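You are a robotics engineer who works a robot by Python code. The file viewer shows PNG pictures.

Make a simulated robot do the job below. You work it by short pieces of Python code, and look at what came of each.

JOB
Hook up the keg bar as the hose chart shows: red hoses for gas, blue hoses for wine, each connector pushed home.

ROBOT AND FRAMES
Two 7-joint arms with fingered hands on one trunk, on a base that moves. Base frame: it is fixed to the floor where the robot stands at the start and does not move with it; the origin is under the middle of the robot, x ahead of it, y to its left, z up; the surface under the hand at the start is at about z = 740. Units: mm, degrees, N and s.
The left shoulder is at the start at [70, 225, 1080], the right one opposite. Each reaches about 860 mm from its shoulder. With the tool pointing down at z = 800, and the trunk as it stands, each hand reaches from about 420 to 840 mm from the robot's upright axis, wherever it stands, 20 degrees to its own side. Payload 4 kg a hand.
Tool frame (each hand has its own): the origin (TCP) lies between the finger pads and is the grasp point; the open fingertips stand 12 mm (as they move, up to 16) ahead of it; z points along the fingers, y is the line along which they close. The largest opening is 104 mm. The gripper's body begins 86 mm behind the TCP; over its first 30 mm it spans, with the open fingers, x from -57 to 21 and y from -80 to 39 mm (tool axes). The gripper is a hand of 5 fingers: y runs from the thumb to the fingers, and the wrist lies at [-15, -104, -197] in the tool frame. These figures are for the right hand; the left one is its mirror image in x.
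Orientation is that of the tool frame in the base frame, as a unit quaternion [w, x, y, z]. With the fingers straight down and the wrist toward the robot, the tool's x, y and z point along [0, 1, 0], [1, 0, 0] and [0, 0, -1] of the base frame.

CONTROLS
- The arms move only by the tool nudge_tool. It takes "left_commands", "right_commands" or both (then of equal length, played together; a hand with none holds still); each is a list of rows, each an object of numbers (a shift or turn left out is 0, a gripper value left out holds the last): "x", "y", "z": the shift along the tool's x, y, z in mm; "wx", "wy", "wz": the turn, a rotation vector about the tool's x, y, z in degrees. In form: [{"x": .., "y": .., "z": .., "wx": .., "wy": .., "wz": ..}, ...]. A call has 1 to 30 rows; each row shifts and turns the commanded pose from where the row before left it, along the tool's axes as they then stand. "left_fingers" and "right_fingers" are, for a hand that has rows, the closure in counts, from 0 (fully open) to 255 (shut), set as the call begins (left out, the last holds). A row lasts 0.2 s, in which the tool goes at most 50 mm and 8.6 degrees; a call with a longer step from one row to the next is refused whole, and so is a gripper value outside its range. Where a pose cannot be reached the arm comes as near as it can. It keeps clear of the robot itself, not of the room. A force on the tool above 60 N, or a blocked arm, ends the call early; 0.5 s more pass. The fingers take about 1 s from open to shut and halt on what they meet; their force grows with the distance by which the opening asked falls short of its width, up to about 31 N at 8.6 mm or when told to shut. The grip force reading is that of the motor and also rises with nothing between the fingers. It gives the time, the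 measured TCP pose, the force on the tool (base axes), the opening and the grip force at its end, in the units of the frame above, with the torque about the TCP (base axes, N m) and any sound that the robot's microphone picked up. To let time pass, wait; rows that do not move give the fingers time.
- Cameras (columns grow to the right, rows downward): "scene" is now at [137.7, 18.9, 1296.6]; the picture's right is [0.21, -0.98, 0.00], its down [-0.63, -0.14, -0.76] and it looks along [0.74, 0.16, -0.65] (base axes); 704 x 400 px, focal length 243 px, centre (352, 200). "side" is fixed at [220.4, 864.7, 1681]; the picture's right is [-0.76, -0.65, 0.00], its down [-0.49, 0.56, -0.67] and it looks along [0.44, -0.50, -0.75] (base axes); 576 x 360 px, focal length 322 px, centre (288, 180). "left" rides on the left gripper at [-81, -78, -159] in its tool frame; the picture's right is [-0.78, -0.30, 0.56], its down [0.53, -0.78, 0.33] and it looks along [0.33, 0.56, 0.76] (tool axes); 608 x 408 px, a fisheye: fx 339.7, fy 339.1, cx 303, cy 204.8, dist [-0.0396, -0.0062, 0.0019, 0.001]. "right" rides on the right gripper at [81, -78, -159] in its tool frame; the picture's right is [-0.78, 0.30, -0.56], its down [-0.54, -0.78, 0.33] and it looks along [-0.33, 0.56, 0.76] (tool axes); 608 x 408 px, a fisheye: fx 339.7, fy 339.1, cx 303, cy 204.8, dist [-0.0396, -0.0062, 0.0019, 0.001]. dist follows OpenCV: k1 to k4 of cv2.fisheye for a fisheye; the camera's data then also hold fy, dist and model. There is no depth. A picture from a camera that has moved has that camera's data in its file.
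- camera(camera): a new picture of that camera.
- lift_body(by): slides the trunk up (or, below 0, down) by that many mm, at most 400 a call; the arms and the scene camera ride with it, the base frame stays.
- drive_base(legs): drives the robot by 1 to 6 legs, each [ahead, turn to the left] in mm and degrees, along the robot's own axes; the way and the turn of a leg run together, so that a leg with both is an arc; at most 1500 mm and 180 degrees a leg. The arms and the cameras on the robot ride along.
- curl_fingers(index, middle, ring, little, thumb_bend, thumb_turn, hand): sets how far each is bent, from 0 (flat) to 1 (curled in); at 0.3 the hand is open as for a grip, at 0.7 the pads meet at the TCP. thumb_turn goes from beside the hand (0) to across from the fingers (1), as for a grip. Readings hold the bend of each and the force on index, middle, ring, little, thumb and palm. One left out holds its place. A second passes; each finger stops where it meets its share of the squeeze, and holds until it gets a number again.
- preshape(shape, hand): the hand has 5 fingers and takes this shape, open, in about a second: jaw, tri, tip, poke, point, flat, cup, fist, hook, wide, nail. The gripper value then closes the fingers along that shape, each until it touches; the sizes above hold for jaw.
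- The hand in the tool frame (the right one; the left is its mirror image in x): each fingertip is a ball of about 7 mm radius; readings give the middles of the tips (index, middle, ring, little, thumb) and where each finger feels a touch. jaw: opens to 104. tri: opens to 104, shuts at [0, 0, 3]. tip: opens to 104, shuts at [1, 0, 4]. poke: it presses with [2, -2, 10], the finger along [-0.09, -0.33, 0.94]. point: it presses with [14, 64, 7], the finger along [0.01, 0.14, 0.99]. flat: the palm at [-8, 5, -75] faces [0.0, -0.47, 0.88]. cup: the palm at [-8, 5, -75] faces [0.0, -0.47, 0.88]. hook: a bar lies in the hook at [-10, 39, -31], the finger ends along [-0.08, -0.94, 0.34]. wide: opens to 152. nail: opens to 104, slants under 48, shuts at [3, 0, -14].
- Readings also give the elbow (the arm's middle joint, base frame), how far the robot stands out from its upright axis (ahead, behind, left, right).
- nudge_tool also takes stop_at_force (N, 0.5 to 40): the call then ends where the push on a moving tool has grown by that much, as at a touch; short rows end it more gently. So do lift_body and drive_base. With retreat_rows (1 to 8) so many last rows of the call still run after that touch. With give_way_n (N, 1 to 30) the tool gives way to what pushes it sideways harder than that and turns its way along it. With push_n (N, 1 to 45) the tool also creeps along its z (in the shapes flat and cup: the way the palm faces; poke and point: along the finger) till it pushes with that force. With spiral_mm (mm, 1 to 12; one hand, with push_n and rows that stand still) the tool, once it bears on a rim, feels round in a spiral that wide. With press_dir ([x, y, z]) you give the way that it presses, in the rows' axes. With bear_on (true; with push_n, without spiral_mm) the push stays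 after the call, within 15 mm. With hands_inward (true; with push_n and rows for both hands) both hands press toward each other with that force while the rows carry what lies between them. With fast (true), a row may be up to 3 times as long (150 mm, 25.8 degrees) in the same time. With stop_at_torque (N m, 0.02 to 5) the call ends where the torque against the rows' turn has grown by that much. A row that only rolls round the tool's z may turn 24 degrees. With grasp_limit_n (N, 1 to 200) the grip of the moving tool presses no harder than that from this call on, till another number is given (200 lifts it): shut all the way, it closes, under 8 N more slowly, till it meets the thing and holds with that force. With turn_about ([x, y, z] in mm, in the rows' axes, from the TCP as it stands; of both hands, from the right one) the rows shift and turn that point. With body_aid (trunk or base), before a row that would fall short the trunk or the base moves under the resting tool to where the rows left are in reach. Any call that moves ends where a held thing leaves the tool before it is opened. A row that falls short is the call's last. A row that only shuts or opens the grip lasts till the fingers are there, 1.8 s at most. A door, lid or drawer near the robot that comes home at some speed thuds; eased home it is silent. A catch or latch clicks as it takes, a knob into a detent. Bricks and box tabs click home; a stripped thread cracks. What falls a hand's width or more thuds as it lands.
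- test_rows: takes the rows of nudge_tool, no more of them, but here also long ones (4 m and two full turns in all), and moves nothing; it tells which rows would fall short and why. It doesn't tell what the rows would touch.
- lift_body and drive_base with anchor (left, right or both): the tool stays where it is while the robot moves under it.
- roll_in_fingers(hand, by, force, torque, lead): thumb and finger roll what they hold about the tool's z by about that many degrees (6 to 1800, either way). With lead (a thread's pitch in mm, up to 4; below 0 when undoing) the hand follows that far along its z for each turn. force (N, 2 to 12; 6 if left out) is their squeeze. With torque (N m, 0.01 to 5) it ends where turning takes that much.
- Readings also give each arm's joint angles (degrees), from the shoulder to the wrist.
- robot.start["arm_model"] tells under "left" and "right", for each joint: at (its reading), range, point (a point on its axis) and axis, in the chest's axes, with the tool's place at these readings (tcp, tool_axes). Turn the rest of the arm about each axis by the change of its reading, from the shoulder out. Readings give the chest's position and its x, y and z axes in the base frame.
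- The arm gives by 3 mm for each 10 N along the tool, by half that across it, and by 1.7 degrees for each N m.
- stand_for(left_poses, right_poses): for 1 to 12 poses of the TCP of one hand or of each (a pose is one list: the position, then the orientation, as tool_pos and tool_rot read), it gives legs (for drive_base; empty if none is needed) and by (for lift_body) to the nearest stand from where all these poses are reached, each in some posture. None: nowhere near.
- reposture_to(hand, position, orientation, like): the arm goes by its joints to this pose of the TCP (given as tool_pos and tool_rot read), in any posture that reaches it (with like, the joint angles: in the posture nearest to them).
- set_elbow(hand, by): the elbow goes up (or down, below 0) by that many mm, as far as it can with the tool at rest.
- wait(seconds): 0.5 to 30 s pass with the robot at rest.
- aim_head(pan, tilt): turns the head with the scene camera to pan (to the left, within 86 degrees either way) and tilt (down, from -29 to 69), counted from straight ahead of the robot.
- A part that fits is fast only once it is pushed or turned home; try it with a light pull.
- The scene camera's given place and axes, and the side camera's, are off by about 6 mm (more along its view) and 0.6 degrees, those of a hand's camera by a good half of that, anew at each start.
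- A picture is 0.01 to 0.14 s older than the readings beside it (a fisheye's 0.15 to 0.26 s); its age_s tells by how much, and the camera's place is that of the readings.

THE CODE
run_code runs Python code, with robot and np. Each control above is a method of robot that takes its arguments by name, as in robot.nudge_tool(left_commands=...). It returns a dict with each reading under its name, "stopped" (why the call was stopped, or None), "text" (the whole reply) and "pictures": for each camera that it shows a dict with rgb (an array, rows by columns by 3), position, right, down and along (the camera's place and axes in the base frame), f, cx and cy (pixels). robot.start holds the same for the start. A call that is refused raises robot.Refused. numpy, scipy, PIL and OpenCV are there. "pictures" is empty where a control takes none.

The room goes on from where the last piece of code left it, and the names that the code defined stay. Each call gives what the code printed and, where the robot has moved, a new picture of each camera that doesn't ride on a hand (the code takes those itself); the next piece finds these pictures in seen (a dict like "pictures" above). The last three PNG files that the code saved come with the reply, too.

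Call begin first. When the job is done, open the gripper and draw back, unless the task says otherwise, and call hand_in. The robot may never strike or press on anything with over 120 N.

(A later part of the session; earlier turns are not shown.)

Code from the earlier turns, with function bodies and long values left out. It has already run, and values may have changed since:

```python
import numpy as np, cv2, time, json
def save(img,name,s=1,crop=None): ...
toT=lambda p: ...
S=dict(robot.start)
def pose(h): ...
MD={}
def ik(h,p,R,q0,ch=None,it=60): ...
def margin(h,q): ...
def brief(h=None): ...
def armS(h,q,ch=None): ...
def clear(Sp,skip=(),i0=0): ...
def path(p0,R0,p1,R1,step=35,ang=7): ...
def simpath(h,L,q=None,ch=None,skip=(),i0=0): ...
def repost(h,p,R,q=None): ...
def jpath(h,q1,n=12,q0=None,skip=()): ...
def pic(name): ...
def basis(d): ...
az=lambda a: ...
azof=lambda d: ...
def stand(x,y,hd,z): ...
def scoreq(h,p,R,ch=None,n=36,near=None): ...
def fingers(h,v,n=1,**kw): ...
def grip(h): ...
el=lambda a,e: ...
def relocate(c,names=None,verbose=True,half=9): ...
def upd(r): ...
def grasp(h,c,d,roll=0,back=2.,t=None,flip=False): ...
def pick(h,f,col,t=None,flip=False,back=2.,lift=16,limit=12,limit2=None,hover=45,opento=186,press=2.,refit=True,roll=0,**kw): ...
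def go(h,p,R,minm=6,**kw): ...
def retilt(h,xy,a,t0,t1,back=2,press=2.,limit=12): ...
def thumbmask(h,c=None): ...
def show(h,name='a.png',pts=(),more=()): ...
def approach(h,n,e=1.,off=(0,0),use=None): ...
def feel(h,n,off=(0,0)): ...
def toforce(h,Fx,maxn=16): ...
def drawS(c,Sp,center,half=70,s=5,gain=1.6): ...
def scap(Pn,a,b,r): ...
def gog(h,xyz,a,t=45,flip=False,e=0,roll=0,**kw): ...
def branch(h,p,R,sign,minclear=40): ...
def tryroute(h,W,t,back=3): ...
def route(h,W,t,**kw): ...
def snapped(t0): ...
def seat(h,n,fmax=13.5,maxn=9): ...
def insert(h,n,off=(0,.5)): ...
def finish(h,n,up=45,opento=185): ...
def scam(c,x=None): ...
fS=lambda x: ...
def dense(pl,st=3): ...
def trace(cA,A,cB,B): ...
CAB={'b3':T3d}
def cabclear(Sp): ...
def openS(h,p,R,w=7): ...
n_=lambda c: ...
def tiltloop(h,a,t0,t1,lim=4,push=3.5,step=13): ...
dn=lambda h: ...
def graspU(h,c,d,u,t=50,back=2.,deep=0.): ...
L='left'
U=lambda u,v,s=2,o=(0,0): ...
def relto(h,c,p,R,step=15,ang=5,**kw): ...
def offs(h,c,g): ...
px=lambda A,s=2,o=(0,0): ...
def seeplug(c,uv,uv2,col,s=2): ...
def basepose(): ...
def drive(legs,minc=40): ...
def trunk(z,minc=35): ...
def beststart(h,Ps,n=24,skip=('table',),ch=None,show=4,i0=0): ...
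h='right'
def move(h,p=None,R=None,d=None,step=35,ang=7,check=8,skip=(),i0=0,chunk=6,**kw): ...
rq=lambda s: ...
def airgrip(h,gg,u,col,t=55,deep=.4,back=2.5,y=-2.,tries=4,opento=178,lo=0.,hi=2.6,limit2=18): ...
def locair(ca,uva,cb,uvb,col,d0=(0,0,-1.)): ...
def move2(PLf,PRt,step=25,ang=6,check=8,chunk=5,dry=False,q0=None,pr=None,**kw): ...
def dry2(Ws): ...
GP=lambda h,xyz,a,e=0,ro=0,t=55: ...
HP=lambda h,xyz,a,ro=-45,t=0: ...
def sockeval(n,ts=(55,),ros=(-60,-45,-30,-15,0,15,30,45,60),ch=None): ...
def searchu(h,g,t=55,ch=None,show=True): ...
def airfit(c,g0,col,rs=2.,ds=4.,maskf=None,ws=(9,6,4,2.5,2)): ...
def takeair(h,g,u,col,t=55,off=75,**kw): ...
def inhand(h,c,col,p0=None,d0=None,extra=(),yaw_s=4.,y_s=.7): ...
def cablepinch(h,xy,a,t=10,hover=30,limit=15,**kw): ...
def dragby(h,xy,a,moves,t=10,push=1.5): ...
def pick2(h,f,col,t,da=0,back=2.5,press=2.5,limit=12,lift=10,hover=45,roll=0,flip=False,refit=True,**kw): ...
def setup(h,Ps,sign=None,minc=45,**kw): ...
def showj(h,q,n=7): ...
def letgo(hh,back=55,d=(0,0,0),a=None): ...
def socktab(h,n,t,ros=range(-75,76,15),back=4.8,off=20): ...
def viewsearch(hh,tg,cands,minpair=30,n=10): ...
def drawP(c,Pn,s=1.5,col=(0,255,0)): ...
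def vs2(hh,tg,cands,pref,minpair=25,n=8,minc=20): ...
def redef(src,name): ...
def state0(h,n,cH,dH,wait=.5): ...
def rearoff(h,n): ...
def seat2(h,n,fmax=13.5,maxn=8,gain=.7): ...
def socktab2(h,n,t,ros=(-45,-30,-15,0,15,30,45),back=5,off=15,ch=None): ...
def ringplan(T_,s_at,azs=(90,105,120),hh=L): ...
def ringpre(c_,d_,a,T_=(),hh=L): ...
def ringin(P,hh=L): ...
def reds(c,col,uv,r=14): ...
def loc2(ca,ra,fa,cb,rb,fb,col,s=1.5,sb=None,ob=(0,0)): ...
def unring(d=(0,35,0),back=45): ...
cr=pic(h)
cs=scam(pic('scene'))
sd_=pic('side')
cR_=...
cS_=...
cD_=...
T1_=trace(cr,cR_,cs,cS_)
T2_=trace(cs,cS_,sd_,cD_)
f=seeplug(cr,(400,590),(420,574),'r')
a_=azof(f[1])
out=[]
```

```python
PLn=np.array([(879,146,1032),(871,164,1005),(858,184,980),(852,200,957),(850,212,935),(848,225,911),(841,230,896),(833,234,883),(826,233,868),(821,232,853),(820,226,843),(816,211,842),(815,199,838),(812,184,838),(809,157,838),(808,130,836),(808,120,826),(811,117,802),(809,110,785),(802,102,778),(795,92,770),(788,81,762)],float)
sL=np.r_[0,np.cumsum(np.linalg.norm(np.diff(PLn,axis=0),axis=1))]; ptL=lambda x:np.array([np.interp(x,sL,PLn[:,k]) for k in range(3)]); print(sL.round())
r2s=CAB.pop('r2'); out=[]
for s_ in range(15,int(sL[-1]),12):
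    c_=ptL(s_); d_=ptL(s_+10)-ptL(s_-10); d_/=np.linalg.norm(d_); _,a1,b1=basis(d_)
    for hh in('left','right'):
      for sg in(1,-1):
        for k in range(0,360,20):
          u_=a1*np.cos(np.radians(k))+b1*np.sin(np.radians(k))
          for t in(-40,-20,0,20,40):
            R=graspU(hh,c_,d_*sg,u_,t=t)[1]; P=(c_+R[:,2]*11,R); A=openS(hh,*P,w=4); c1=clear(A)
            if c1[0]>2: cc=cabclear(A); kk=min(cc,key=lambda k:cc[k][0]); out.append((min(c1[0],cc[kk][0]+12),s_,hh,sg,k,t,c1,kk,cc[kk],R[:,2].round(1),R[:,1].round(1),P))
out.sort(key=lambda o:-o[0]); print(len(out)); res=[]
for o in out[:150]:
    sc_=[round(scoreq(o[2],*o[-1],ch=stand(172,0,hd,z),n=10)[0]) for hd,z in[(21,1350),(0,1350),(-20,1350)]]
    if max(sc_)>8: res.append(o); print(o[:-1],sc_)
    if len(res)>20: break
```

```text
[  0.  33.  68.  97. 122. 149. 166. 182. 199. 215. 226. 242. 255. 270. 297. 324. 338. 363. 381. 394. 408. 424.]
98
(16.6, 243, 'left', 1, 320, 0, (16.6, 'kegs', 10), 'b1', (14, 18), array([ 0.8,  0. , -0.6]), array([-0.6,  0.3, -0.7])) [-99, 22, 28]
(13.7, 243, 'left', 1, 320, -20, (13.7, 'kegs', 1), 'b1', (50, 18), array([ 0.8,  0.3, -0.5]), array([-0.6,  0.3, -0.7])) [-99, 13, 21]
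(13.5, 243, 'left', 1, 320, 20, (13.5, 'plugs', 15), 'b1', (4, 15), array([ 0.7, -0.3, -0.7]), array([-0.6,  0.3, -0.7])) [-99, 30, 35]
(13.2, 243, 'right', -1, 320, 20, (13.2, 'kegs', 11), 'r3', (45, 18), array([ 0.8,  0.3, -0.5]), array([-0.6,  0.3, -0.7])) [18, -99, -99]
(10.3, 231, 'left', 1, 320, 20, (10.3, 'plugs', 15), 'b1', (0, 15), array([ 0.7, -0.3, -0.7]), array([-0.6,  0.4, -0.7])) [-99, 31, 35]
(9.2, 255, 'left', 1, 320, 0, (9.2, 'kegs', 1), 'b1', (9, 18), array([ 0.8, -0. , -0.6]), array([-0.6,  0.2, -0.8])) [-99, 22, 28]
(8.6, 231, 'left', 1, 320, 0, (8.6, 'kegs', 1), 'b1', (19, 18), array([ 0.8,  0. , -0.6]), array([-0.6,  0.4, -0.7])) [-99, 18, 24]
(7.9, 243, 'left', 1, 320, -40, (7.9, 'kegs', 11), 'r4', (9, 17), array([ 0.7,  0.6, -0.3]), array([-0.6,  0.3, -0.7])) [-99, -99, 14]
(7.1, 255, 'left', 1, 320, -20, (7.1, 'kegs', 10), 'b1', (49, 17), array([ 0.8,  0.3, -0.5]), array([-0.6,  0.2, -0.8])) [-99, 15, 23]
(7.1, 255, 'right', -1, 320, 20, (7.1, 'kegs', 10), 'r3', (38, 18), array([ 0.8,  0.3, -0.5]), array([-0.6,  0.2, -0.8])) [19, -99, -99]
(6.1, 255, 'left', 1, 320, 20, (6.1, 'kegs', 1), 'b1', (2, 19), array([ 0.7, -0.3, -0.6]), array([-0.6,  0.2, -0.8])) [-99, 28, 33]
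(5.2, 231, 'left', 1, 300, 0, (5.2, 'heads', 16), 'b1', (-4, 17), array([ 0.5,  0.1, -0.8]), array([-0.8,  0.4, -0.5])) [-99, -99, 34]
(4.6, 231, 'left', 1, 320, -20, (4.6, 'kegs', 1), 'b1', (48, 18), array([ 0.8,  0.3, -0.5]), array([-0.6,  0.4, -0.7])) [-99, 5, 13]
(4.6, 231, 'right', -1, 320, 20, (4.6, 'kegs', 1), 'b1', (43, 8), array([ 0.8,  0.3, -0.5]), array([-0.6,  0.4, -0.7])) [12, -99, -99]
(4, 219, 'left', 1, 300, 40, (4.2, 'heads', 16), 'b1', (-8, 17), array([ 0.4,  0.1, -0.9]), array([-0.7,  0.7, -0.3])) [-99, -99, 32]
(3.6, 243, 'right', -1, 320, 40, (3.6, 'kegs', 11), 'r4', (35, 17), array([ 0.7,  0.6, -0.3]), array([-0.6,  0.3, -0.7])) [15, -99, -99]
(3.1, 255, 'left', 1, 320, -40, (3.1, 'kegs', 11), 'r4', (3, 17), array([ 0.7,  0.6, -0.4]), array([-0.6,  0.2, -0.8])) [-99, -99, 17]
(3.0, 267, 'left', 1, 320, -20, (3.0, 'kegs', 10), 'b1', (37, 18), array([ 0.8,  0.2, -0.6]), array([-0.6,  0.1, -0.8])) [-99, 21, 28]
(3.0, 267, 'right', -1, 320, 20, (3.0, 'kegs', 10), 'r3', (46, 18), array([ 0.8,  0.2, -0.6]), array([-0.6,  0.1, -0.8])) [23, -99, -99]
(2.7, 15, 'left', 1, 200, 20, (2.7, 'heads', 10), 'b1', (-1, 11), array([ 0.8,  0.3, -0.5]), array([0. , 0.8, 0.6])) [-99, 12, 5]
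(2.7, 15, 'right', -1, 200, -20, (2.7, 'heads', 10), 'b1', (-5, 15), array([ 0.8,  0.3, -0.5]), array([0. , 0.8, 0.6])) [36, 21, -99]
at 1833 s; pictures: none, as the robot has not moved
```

```python
c_=ptL(243); d_=ptL(253)-ptL(233); d_/=np.linalg.norm(d_); _,a1,b1=basis(d_); u_=a1*np.cos(np.radians(320))+b1*np.sin(np.radians(320)); print(c_,d_,u_)
Rg=graspU(L,c_,d_,u_,t=-8)[1]; Pg=(c_+Rg[:,2]*11,Rg); print(Rg.round(2))
PsL=[(Pg[0]+[-55,0,250],Rg),(Pg[0]+[-50,0,110],Rg),(Pg[0]-Rg[:,2]*55,Rg),Pg,(Pg[0]-Rg[:,2]*45,Rg),(Pg[0]+[-50,-10,140],Rg),HP(L,(750,190,1200),-50,-25,10)]
for P_ in PsL: A=openS(L,*P_,w=6); print(clear(A),cabclear(A))
for hd,z in[(0,1350),(-10,1350),(-10,1400),(-20,1350),(-20,1400)]:
    print(hd,z); o=beststart(L,PsL,ch=stand(172,0,hd,z),show=2,n=18)
```

```text
[815.9 210.  841.7] [-0.2 -1.  -0.2] [-0.8 -0.   0.6]
[[-0.1 -0.6  0.8]
 [-1.   0.3  0.1]
 [-0.3 -0.8 -0.6]]
(96.9, 'chart', 3) {'b3': (261, 7), 'r3': (199, 7), 'b1': (99, 0), 'r4': (184, 7)}
(39.1, 'chart', 13) {'b3': (219, 13), 'r3': (147, 13), 'b1': (47, 1), 'r4': (150, 13)}
(13.5, 'chart', 16) {'b3': (190, 16), 'r3': (119, 15), 'b1': (66, 10), 'r4': (124, 16)}
(14.7, 'kegs', 10) {'b3': (179, 17), 'r3': (109, 17), 'b1': (24, 18), 'r4': (104, 17)}
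(19.3, 'chart', 16) {'b3': (188, 16), 'r3': (116, 16), 'b1': (62, 18), 'r4': (120, 16)}
(46.1, 'chart', 9) {'b3': (218, 13), 'r3': (144, 8), 'b1': (52, 0), 'r4': (149, 8)}
(125.2, 'taps', 11) {'b3': (339, 0), 'r3': (294, 1), 'b1': (185, 1), 'r4': (244, 1)}
0 1350
-10 1350
2.4 [ 100.   49. -117.  108.   70.  -79. -112.] (13.5, 'chart', 16) mg 2 self 180 [  91.   43.  -96.   46.  153. -113. -117.] 
2.0 [ 100.   49. -117.  108. -110.   79.   68.] (13.5, 'chart', 16) mg 2 self 180 [ 91.  43. -96.  46. -27. 113.  63.] 
-10 1400
8.1 [ 108.   39. -138.  105. -107.   63.   75.] (13.5, 'chart', 16) mg 6 self 161 [  92.   40. -113.   44.  -18.  108.   53.] 
5.3 [  91.   48. -113.  105.   63.  -78. -111.] (13.5, 'chart', 16) mg 4 self 160 [  84.   42.  -91.   44.  148. -111. -121.] 
-20 1350
9.8 [ 102.   66. -118.  116.   66.  -83. -111.] (13.5, 'chart', 16) mg 7 self 206 [  96.   62. -104.   60.  156. -108. -117.] 
9.5 [ 102.   66. -118.  116. -114.   83.   69.] (13.5, 'chart', 16) mg 7 self 206 [  96.   62. -104.   60.  -24.  108.   63.] 
-20 1400
12.8 [  88.   65. -111.  113.   59.  -80. -109.] (13.5, 'chart', 16) mg 9 self 190 [  85.   61.  -95.   58.  151. -106. -120.] 
12.4 [  88.   65. -111.  113. -120.   80.   71.] (13.5, 'chart', 16) mg 9 self 190 [ 85.  61. -95.  58. -29. 106.  60.]
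at 1833 s; pictures: none, as the robot has not moved
```

```python
for a,ro,t in[(-90,-45,0),(-75,-45,0),(-75,-55,10),(-60,-50,10),(-90,-60,0)]:
    Q=HP(L,(740,190,1220),a,ro,t); print(a,ro,t,Q[1][:,2].round(1),[rq(scoreq(L,*Q,ch=stand(172,0,hd,1400),n=12)) for hd in(-15,15)])
for hd,z in[(0,1380),(-10,1380),(-20,1380),(-20,1330)]:
    print(hd,z); o=beststart(L,PsL[:-1],ch=stand(172,0,hd,z),show=2,n=18)
```

```text
-90 -45 0 [-0.7 -0.  -0.7] [(-99, None), (-99, None)]
-75 -45 0 [-0.7 -0.2 -0.7] [(-99, None), (-99, None)]
-75 -55 10 [-0.7 -0.4 -0.6] [(-99, None), (-99, None)]
-60 -50 10 [-0.6 -0.5 -0.6] [(-99, None), (-99, None)]
-90 -60 0 [-0.9 -0.  -0.5] [(-99, None), (-99, None)]
0 1380
12.9 [  94.   33. -114.   97.   69.  -76. -115.] (13.5, 'chart', 16) mg 26 self 136 [  83.   26. -119.   86.   62.  -66. -112.] 
12.7 [  77.   36.  -91.   97.   57.  -90. -122.] (13.5, 'chart', 16) mg 29 self 128 [  68.   30.  -96.   85.   50.  -79. -120.] 
-10 1380
12.8 [  95.   49. -115.  107.   66.  -78. -111.] (13.5, 'chart', 16) mg 26 self 169 [  83.   41. -119.   95.   58.  -68. -106.] 
12.7 [  71.   51.  -84.  107.   55.  -93. -120.] (13.5, 'chart', 16) mg 26 self 160 [  62.   45.  -89.   95.   46.  -81. -117.] 
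-20 1380
12.8 [  94.   65. -114.  115.   62.  -81. -110.] (13.5, 'chart', 16) mg 26 self 197 [  82.   56. -119.  103.   54.  -69. -103.] 
12.6 [  54.   65.  -66.  115.   52.  -96. -119.] (13.5, 'chart', 16) mg 23 self 184 [  46.   58.  -72.  103.   42.  -84. -117.] 
-20 1330
12.9 [ 107.   66. -121.  117.   69.  -84. -112.] (13.5, 'chart', 16) mg 19 self 210 [  94.   58. -126.  109.   60.  -70. -103.] 
12.6 [  65.   68.  -70.  117.   59.  -99. -119.] (13.5, 'chart', 16) mg 20 self 204 [  55.   62.  -77.  109.   48.  -87. -116.]
at 1833 s; pictures: none, as the robot has not moved
```

```python
for a,ro,t in[(-90,40,0),(-75,30,0),(-60,20,10),(-60,40,0),(-40,0,10)]:
    Q=HP(L,(750,190,1220),a,ro,t); print(a,ro,t,Q[1][:,2].round(1),[rq(scoreq(L,*Q,ch=stand(172,0,hd,1420),n=12)) for hd in(-10,15)])
brief()
```

```text
-90 40 0 [ 0.6  0.  -0.8] [(30, [100, 55, -100, 104, -87, 85, 59]), (34, [99, 15, -101, 77, -81, 81, 46])]
-75 30 0 [ 0.5  0.1 -0.9] [(23, [97, 50, -95, 93, -79, 92, 68]), (23, [96, 9, -97, 62, -76, 92, 53])]
-60 20 10 [ 0.4  0.  -0.9] [(26, [92, 54, -89, 88, -70, 89, 70]), (25, [106, 6, -122, 55, -40, 80, 47])]
-60 40 0 [ 0.6  0.3 -0.8] [(28, [100, 50, -100, 100, -87, 87, 89]), (31, [99, 10, -100, 72, -82, 84, 75])]
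-40 0 10 [ 0.1 -0.1 -1. ] [(25, [83, 54, -79, 76, -57, 90, 80]), (22, [96, 5, -114, 35, -31, 93, 57])]
left p [ 703.1  256.6 1293.1] F [-0.1  0.5  0. ] gap 60.9 ff [0.0, 0.0, 0.0, 0.0, 0.0, 0.0] q [124, 33, -143, 114, 142, 28, -46] el [ 319.  487. 1580.]
right p [ 758.2   20.6 1135.5] F [-0.4 -0.3  0.6] gap 27.7 ff [0.0, 0.0, 0.0, 0.1, 0.0, 0.1] q [74, 53, -86, 92, 101, -49, -28] el [ 604. -340. 1377.]
at 1833 s; pictures: none, as the robot has not moved
```

```python
CAB.pop('r2',None); move(h,*GP(h,(720,20,1260),-10,-50,0,45)); drive([[0,-31]]); trunk(1385); brief()
o=beststart(L,PsL[:-1],show=4,n=24)
for sc_,q,s in o[:6]: showj(L,q,5)
```

```text
sweep (186.3, 'plugs', 1, 'left') to 172 1 -10
base [ 171.4    0.5   -9.6 1439.4] None
chest 1385.0 None
left p [ 759.4  -52.6 1241.5] F [0.  0.  0.8] gap 60.9 ff [0.0, 0.1, 0.0, 0.0, 0.0, 0.0] q [123, 34, -143, 114, 142, 28, -47] el [ 549.  340. 1528.]
right p [ 652.  -265.2 1211.9] F [ 0.1  0.6 -0.3] gap 27.7 ff [0.0, 0.1, 0.1, 0.1, 0.1, 0.0] q [87, 58, -82, 104, 103, -60, -14] el [ 347. -530. 1378.]
12.9 [  99.   46. -121.  106.   68.  -74. -110.] (13.5, 'chart', 16) mg 21 self 166 [  86.   38. -125.   94.   61.  -64. -104.] ((76.7, 'chart', 3), 184, 148)
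12.8 [  82.   50. -100.  106.   60.  -85. -115.] (13.5, 'chart', 16) mg 33 self 162 [  72.   43. -105.   94.   52.  -74. -112.] ((75.3, 'chart', 3), 184, 136)
12.6 [  64.   50.  -76.  106.   52.  -96. -122.] (13.5, 'chart', 16) mg 23 self 151 [  56.   44.  -82.   94.   43.  -84. -120.] ((78.0, 'chart', 3), 184, 120)
12.5 [  99.   46. -121.  106. -112.   74.   70.] (13.5, 'chart', 16) mg 21 self 166 [  86.   38. -125.   94. -119.   64.   76.] ((47.6, 'chart', 0), 184, 105)
((76.6, 'chart', 3), 184, 147) [([759, -52, 1240], [0.5, -0.4, -0.8]), ([717, -36, 1169], [0.5, -0.3, -0.8]), ([709, 24, 1110], [0.6, -0.1, -0.8]), ([733, 111, 1078], [0.7, -0.0, -0.7]), ([770, 211, 1085], [0.8, 0.1, -0.6])]
((75.2, 'chart', 3), 184, 136) [([759, -52, 1240], [0.5, -0.4, -0.8]), ([703, -53, 1170], [0.5, -0.3, -0.8]), ([697, 0, 1111], [0.6, -0.2, -0.8]), ([732, 91, 1078], [0.7, -0.1, -0.7]), ([770, 211, 1085], [0.8, 0.1, -0.6])]
((78.1, 'chart', 3), 184, 121) [([759, -52, 1240], [0.5, -0.4, -0.8]), ([686, -76, 1171], [0.5, -0.4, -0.8]), ([684, -34, 1117], [0.6, -0.3, -0.8]), ([733, 63, 1083], [0.7, -0.2, -0.7]), ([770, 212, 1085], [0.8, 0.1, -0.6])]
((41.7, 'chart', 0), 184, 105) [([759, -52, 1240], [0.5, -0.4, -0.8]), ([675, -105, 1291], [0.4, -0.8, -0.5]), ([558, -59, 1221], [-0.0, -0.8, -0.6]), ([590, 78, 1088], [0.1, -0.4, -0.9]), ([770, 211, 1085], [0.8, 0.1, -0.6])]
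((89.7, 'chart', 3), 184, 103) [([759, -52, 1240], [0.5, -0.4, -0.8]), ([669, -101, 1175], [0.5, -0.4, -0.8]), ([673, -72, 1129], [0.6, -0.4, -0.7]), ([739, 29, 1097], [0.8, -0.3, -0.6]), ([770, 212, 1085], [0.8, 0.1, -0.6])]
((39.6, 'chart', 0), 174, 102) [([759, -52, 1240], [0.5, -0.4, -0.8]), ([662, -118, 1313], [0.4, -0.9, -0.4]), ([531, -71, 1249], [-0.1, -0.9, -0.4]), ([576, 58, 1095], [0.0, -0.5, -0.9]), ([770, 211, 1085], [0.8, 0.1, -0.6])]
at 1838 s; pictures: scene, side
```

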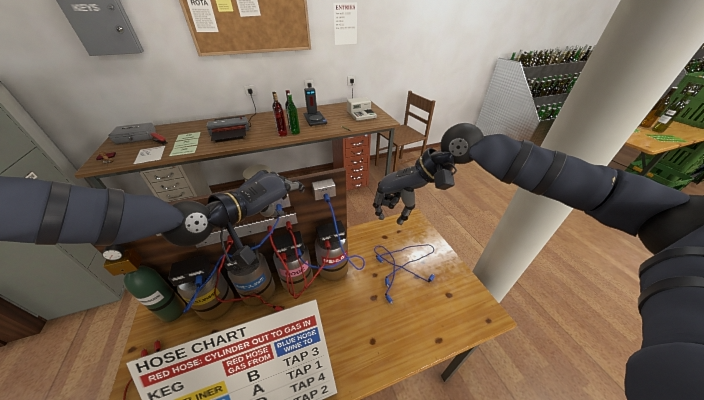

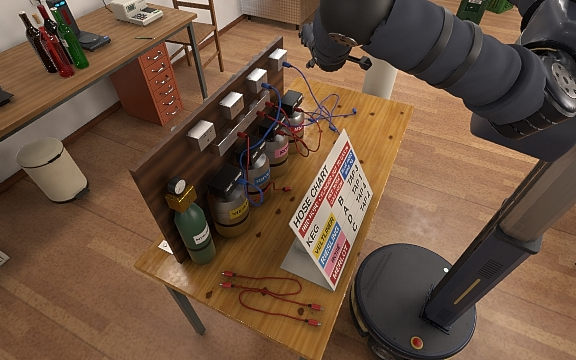

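```python
Ph=(PsL[0][0]+[0,0,130],Rg); q,ok_=ik(L,*Ph,o[1][1],None); print(ok_,q); showj(L,q,5)
j=jpath(L,q,n=16); assert j[0][0]>70 and j[2]>60
fingers(L,185,1); repost(L,*Ph,q); move(L,*PsL[0]); move(L,*PsL[1],step=25); upd(robot.wait(seconds=.6)); brief(L); cl=relocate(pic(L)); cl1=cl; save(drawP(cl,[ptL(s) for s in range(0,424,12)]+[c_],2),'a.png')
```

```text
True [  95.3   51.9  -92.9  109.    72.7  -98.2 -120.1]
((134.0, 'taps', 1), 184, 132) [([759, -52, 1240], [0.5, -0.4, -0.8]), ([701, -58, 1199], [0.5, -0.3, -0.8]), ([697, -5, 1172], [0.6, -0.2, -0.8]), ([736, 88, 1174], [0.7, -0.1, -0.7]), ([770, 212, 1215], [0.8, 0.1, -0.6])]
left p [774.5 211.1 947.7] F [-0.1 -1.2 -0.9] gap 27.1 ff [0.1, 0.1, 0.0, 0.0, 0.0, 0.0] q [68, 43, -103, 91, 50, -72, -113] el [ 546.  381. 1286.]
reloc left ['G2', 'G1'] [-1.4 -0.8  0.1] [-0. -0. -0.] rms 0.02
at 1847 s; pictures: scene, side, a.png
```

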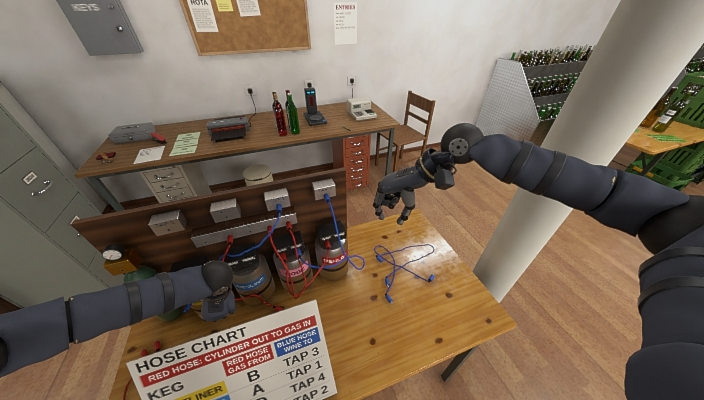

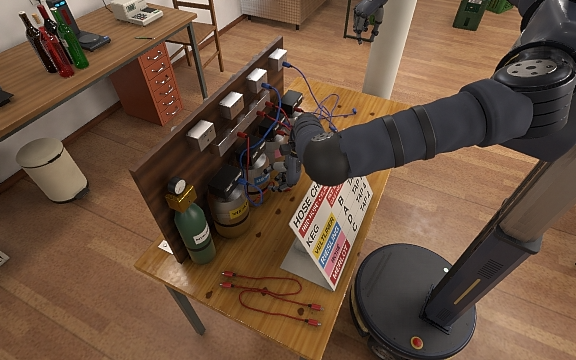

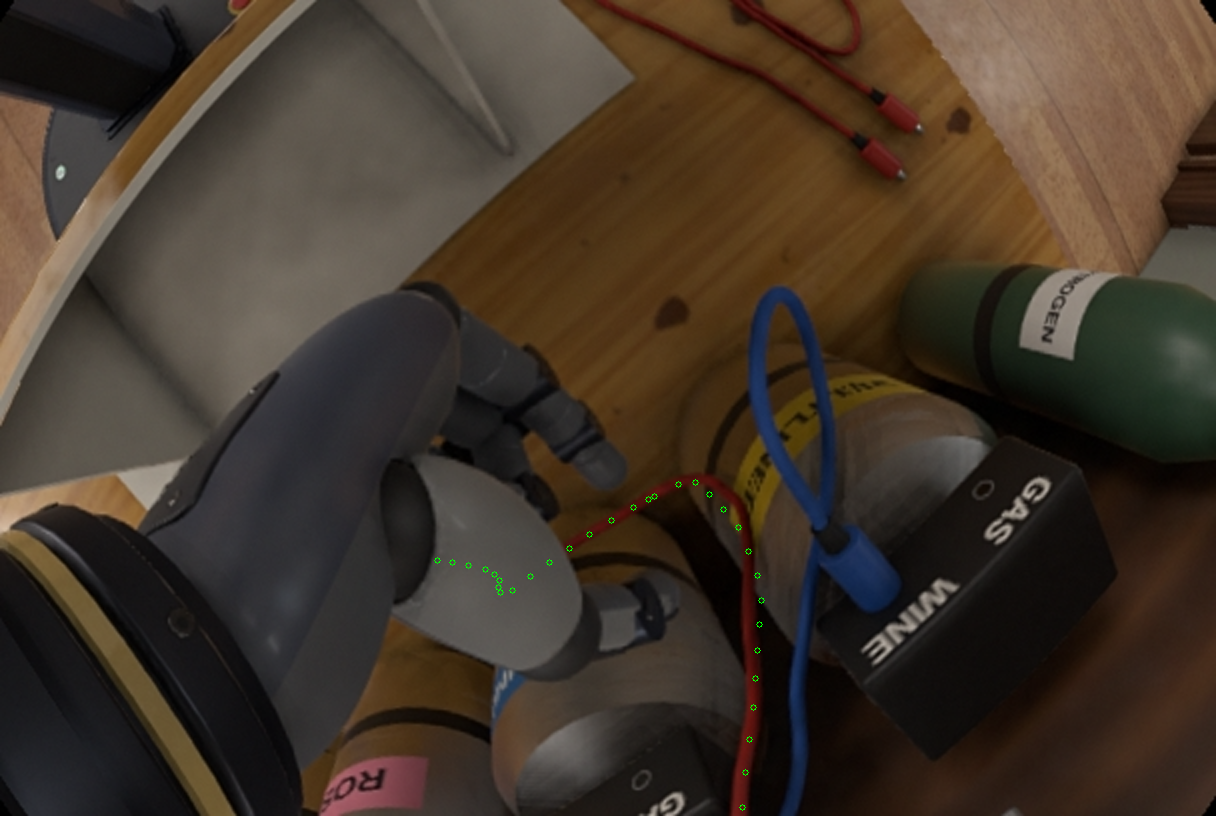

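```python
Pp=(Pg[0]-Rg[:,2]*42,Rg); r=move(L,*Pp,step=12,stop_at_force=3); upd(robot.wait(seconds=.6)); brief(L); cl=pic(L); save(drawP(cl,[ptL(s) for s in range(0,424,12)]+[c_],2),'a.png'); print(clear(armS(L,S['left_joint angles'])))
```

```text
left p [790.5 205.7 859.6] F [-0.  -0.4 -0.2] gap 27.1 ff [0.0, 0.1, 0.0, 0.0, 0.0, 0.0] q [60, 34, -104, 72, 47, -62, -115] el [ 546.  335. 1237.]
(20.8, 'chart', 16)
at 1852 s; pictures: scene, side, a.png
```

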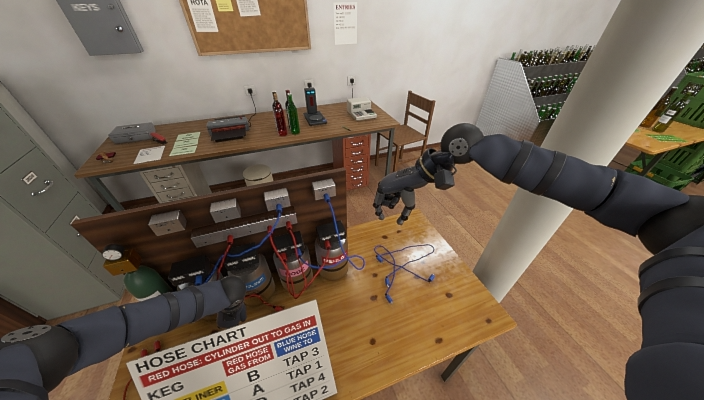

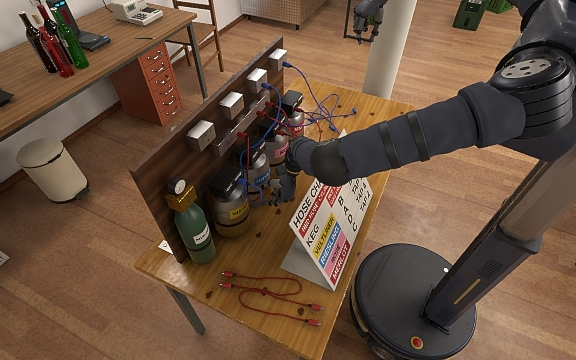

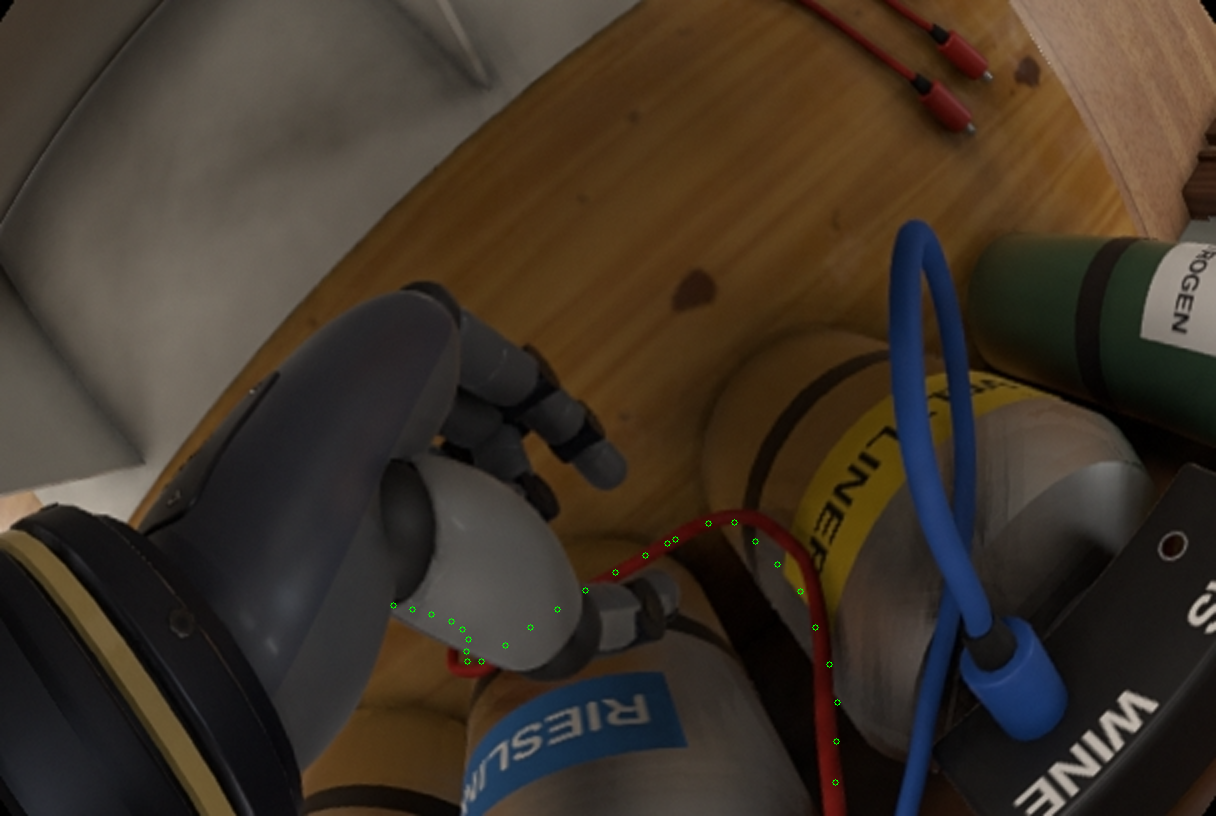

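```python
r=move(L,Pg[0]+Rg[:,2]*2,Rg,step=10,stop_at_force=3); print(r['stopped'],toT(S['left_force'])); cl=pic(L); save(drawP(cl,[ptL(s) for s in range(0,424,12)]+[c_],1.5),'a.png')
fingers(L,255,7,grasp_limit_n=15); grip(L); save(pic(L),'b.png',1.5)
```

```text
None [ 0.8  0.6 -0.3]
left t 1857.2 gap 0.0 [0.1, 0.0, 0.1, 0.0, 0.0, 0.1] tips [[-1.5, 1.5, 4.3], [8.1, -3.4, -55.7], [1.0, -3.8, 4.5]] touch [[-3.7, 8.8, 11.6], None, None, None, [-4.0, -10.3, 12.2]]
at 1857 s; pictures: scene, side, a.png, b.png
```

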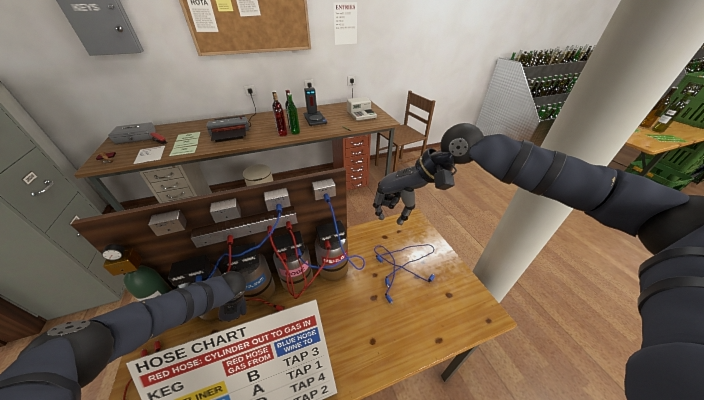

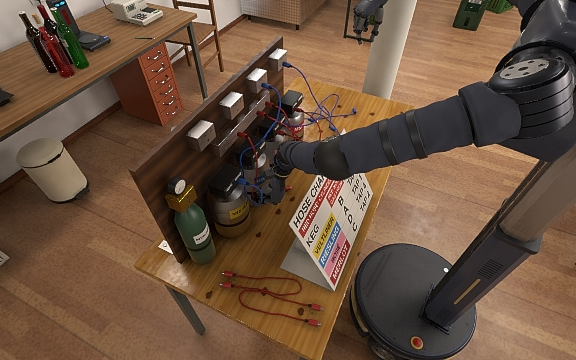

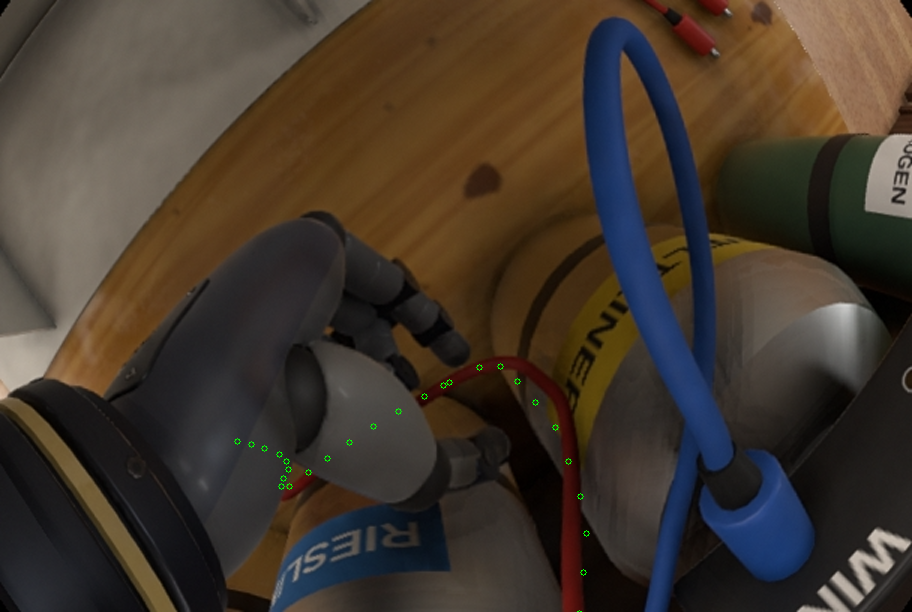

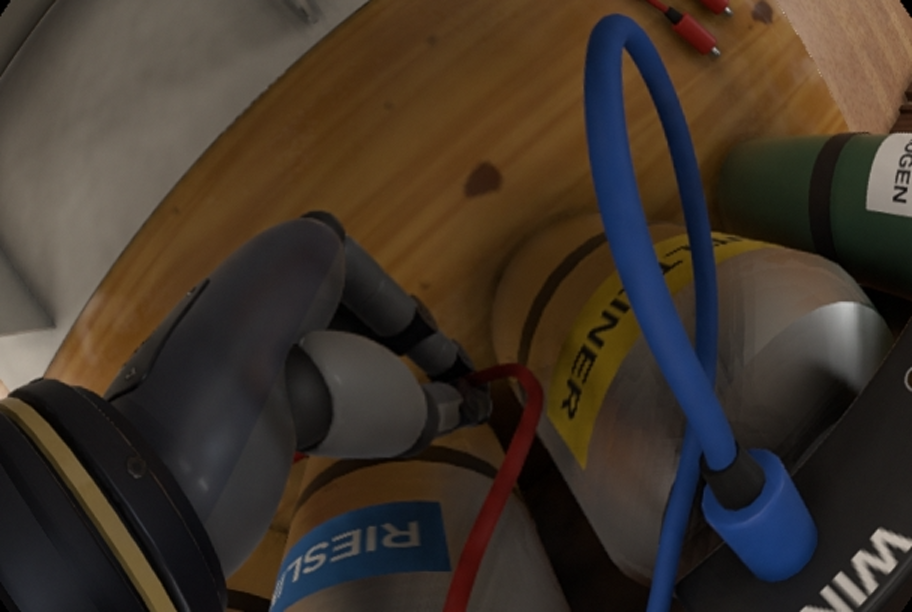

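```python
r=move(L,Pg[0]-Rg[:,2]*40,Rg,step=12,stop_at_force=3); r=move(L,*PsL[5],step=14,stop_at_force=3); print(r['stopped'],toT(S['left_force'])); cl=pic(L); save(cl,'a.png',1.5)
Q=HP(L,(770,200,1200),-85,45,0); print(simpath(L,path(*pose(L),*Q))); r=move(L,*Q,step=14,stop_at_force=3); print(r['stopped'],toT(S['left_force']))
move(h,*GP(h,(690,-80,1200),-20,-50,0,45)); upd(robot.wait(seconds=6)); cl=pic(L); cr=pic(h); cs=scam(pic('scene')); save(cr,'b.png',1.5); save(cs,'c.png',5,crop=(170,190,350,330)); brief()
```

```text
None [-1.3  0.2 -0.5]
{'ok': True, 'clear': (54.9, 'chart', 4), 'self': 212, 'pair': 320, 'margin': 24, 'q': array([  89.4,   54.6,  -84.3,  102.8,   83.7,  -91.5, -117.5])}
None [-0.6 -0.   0.4]
left p [ 772.   197.3 1198.7] F [-0.2 -0.5 -0.4] gap 0.0 ff [0.0, 0.0, 0.0, 0.0, 0.0, 0.0] q [89, 54, -85, 103, 83, -91, -118] el [ 529.  429. 1390.]
right p [ 689.2  -80.7 1204.3] F [ 0.1 -0.2  0.2] gap 27.7 ff [0.1, 0.0, 0.0, 0.0, 0.0, 0.0] q [86, 28, -83, 90, 104, -62, -20] el [ 475. -418. 1368.]
at 1884 s; pictures: scene, side, a.png, b.png, c.png
```

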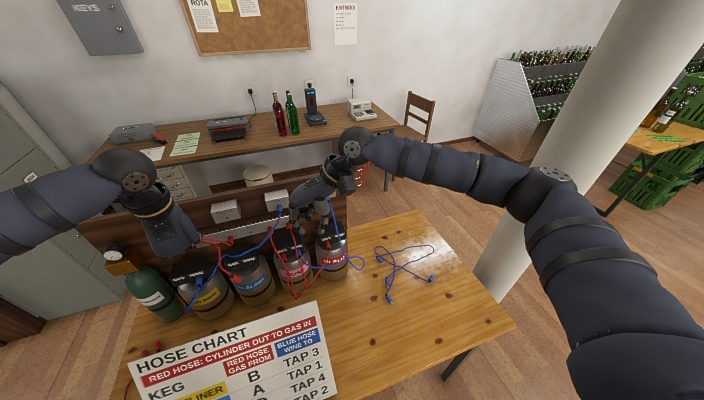

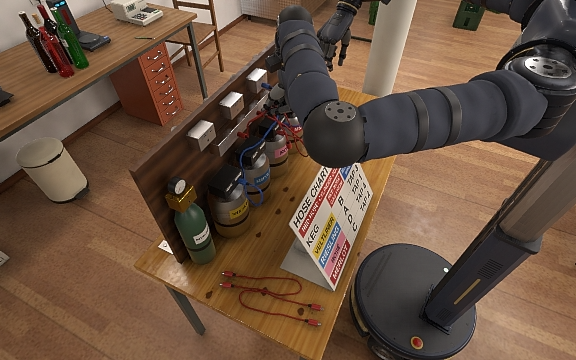

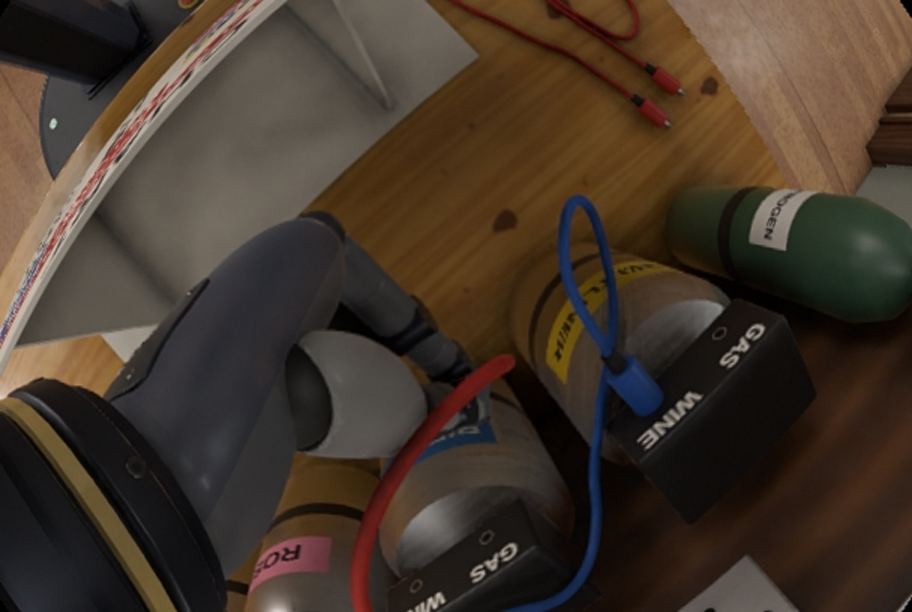

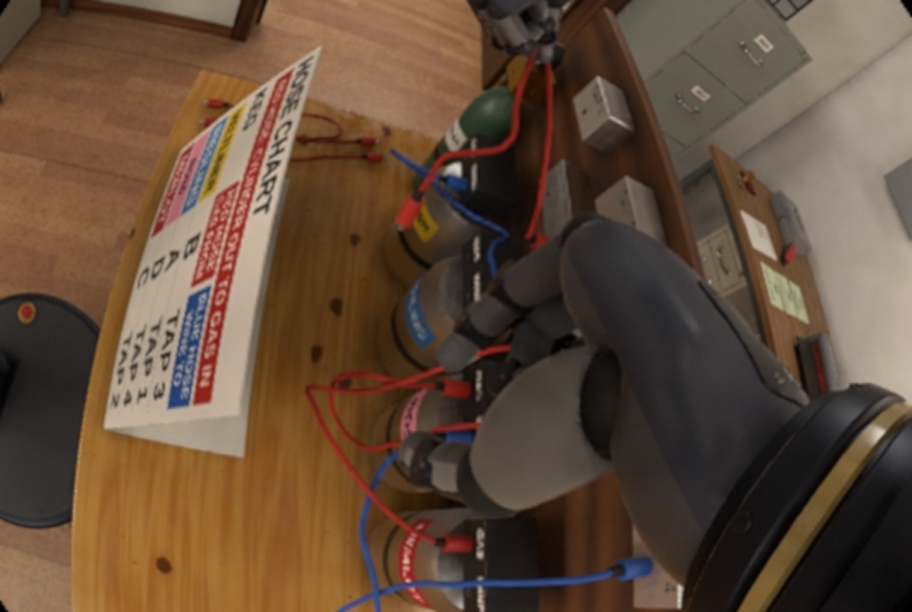

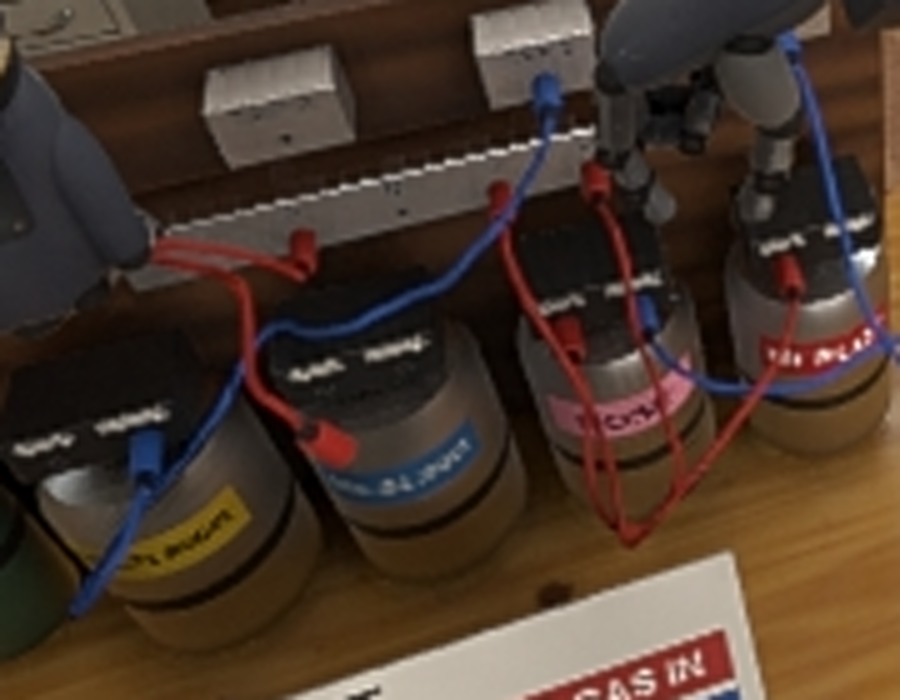

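```python
g=loc2(cr,(414,201),(404,223),cs,(316,437),(344,455),'r',1.5,5,(170,190)); o=searchu(h,g,t=42); socktab2(h,'G2',42,ros=(10,20))
print('turned'); ch=stand(172,0,10,1385); o=searchu(h,g,t=42,ch=ch); socktab2(h,'G2',42,ros=(10,20),ch=ch); q,ok_=ik(L,*pose(L),np.array(S['left_joint angles']),ch); print(ok_,q,margin(L,q))
```

```text
tri [ 740.8  129.6 1040.2] [ 0.1 -0.3 -1. ] fit [ 741.   131.2 1041.5] az -76 el -76 0.13 33
23 u az -90 el 14 pair,clear,score,cab (49, 74, 25, 44, [64, 2, -92, 77, 27, -42, 97])
23 u az -75 el 14 pair,clear,score,cab (45, 79, 24, 30, [64, 1, -86, 69, 56, -36, 59])
20 u az -105 el 12 pair,clear,score,cab (54, 70, 22, 56, [52, -1, -81, 81, 5, -58, 106])
18 u az -59 el 13 pair,clear,score,cab (44, 73, 19, 17, [73, -4, -97, 54, 103, -34, 18])
15 u az -120 el 10 pair,clear,score,cab (55, 68, 17, 59, [51, -6, -86, 79, -6, -71, 123])
7 u az -135 el 7 pair,clear,score,cab (49, 67, 9, 62, [49, -14, -88, 72, -13, -83, 135])
G2 42 10 (13.8, 'chart', 18) cab b1 32 10 score -99
G2 42 20 (21.0, 'heads', 10) cab b1 30 10 score -99
turned
39 u az -75 el 14 pair,clear,score,cab (45, 79, 45, 30, [59, 29, -80, 91, 41, -41, 79])
39 u az -90 el 14 pair,clear,score,cab (49, 74, 45, 44, [61, 27, -87, 98, 18, -51, 110])
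38 u az -105 el 12 pair,clear,score,cab (54, 70, 44, 56, [47, 21, -74, 99, 1, -69, 113])
32 u az -120 el 10 pair,clear,score,cab (55, 68, 34, 59, [34, 11, -63, 97, -18, -80, 113])
31 u az -59 el 13 pair,clear,score,cab (44, 73, 45, 17, [73, 27, -95, 81, 80, -29, 47])
30 u az -29 el 10 pair,clear,score,cab (48, 43, 35, 16, [70, 12, -84, 47, 118, -61, -14])
G2 42 10 (13.8, 'chart', 18) cab b1 32 10 score 31
G2 42 20 (21.0, 'heads', 10) cab b1 30 10 score 25
True [  90.    23.   -85.3   82.    82.8  -89.9 -126.7] 25.08355372195433
at 1884 s; pictures: none, as the robot has not moved
```

```python
r=upd(robot.drive_base(legs=[[0,23]],anchor='both')); print(np.round(basepose(),1),r['stopped']); upd(robot.wait(seconds=3)); brief(); cr=pic(h); g=airfit(cr,g[:2],'r',rs=3,ds=10,ws=(12,8,5,3,2)); print(g[:3],len(g[3]))
if g[2]<.5 and len(g[3])>25: ok=takeair(h,g,el(-75,14),'r',t=42,deep=1.2,lo=.6,hi=2.4); print(ok); brief()
```

```text
[ 171.     0.5   13.  1394.6] None
left p [ 773.4  194.8 1198.4] F [-0.5  0.4  0.4] gap 0.0 ff [0.0, 0.0, 0.1, 0.0, 0.1, 0.0] q [89, 18, -85, 78, 82, -89, -128] el [ 486.  388. 1388.]
right p [ 687.6  -84.3 1204.9] F [-0.3 -0.4  0.2] gap 27.7 ff [0.1, 0.1, 0.1, 0.0, 0.1, 0.0] q [83, 65, -81, 112, 100, -58, -12] el [ 509. -449. 1382.]
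(array([ 744.1,  128.8, 1040.9]), array([ 0. , -0.2, -1. ]), 0.17377048133409917) 34
near [ 746.2  126.9 1040.6] [ 0.  -0.3 -0.9] 0.19 64
tri [ 743.6  121.9 1049.5] [0.5, 0.5] shift [-2.6 -5.   8.9]
Traceback (most recent call last):
  File "code312", line 2, in <module>
    if g[2]<.5 and len(g[3])>25: ok=takeair(h,g,el(-75,14),'r',t=42,deep=1.2,lo=.6,hi=2.4); print(ok); brief()
                                    ~~~~~~~^^^^^^^^^^^^^^^^^^^^^^^^^^^^^^^^^^^^^^^^^^^^^^^
  File "code190", line 19, in takeair
    if e[0]>1.5 or np.linalg.norm(pp-g1[0])>9: save(np.hstack([ovE(c1,g1[:2],g1[3]),ovE(c2,g2[:2],g2[3])]),'a.png'); raise Exception('views disagree')
                                                                                                                     ^^^^^^^^^^^^^^^^^^^^^^^^^^^^^^^^^
Exception: views disagree
at 1898 s; pictures: scene, side, a.png
```

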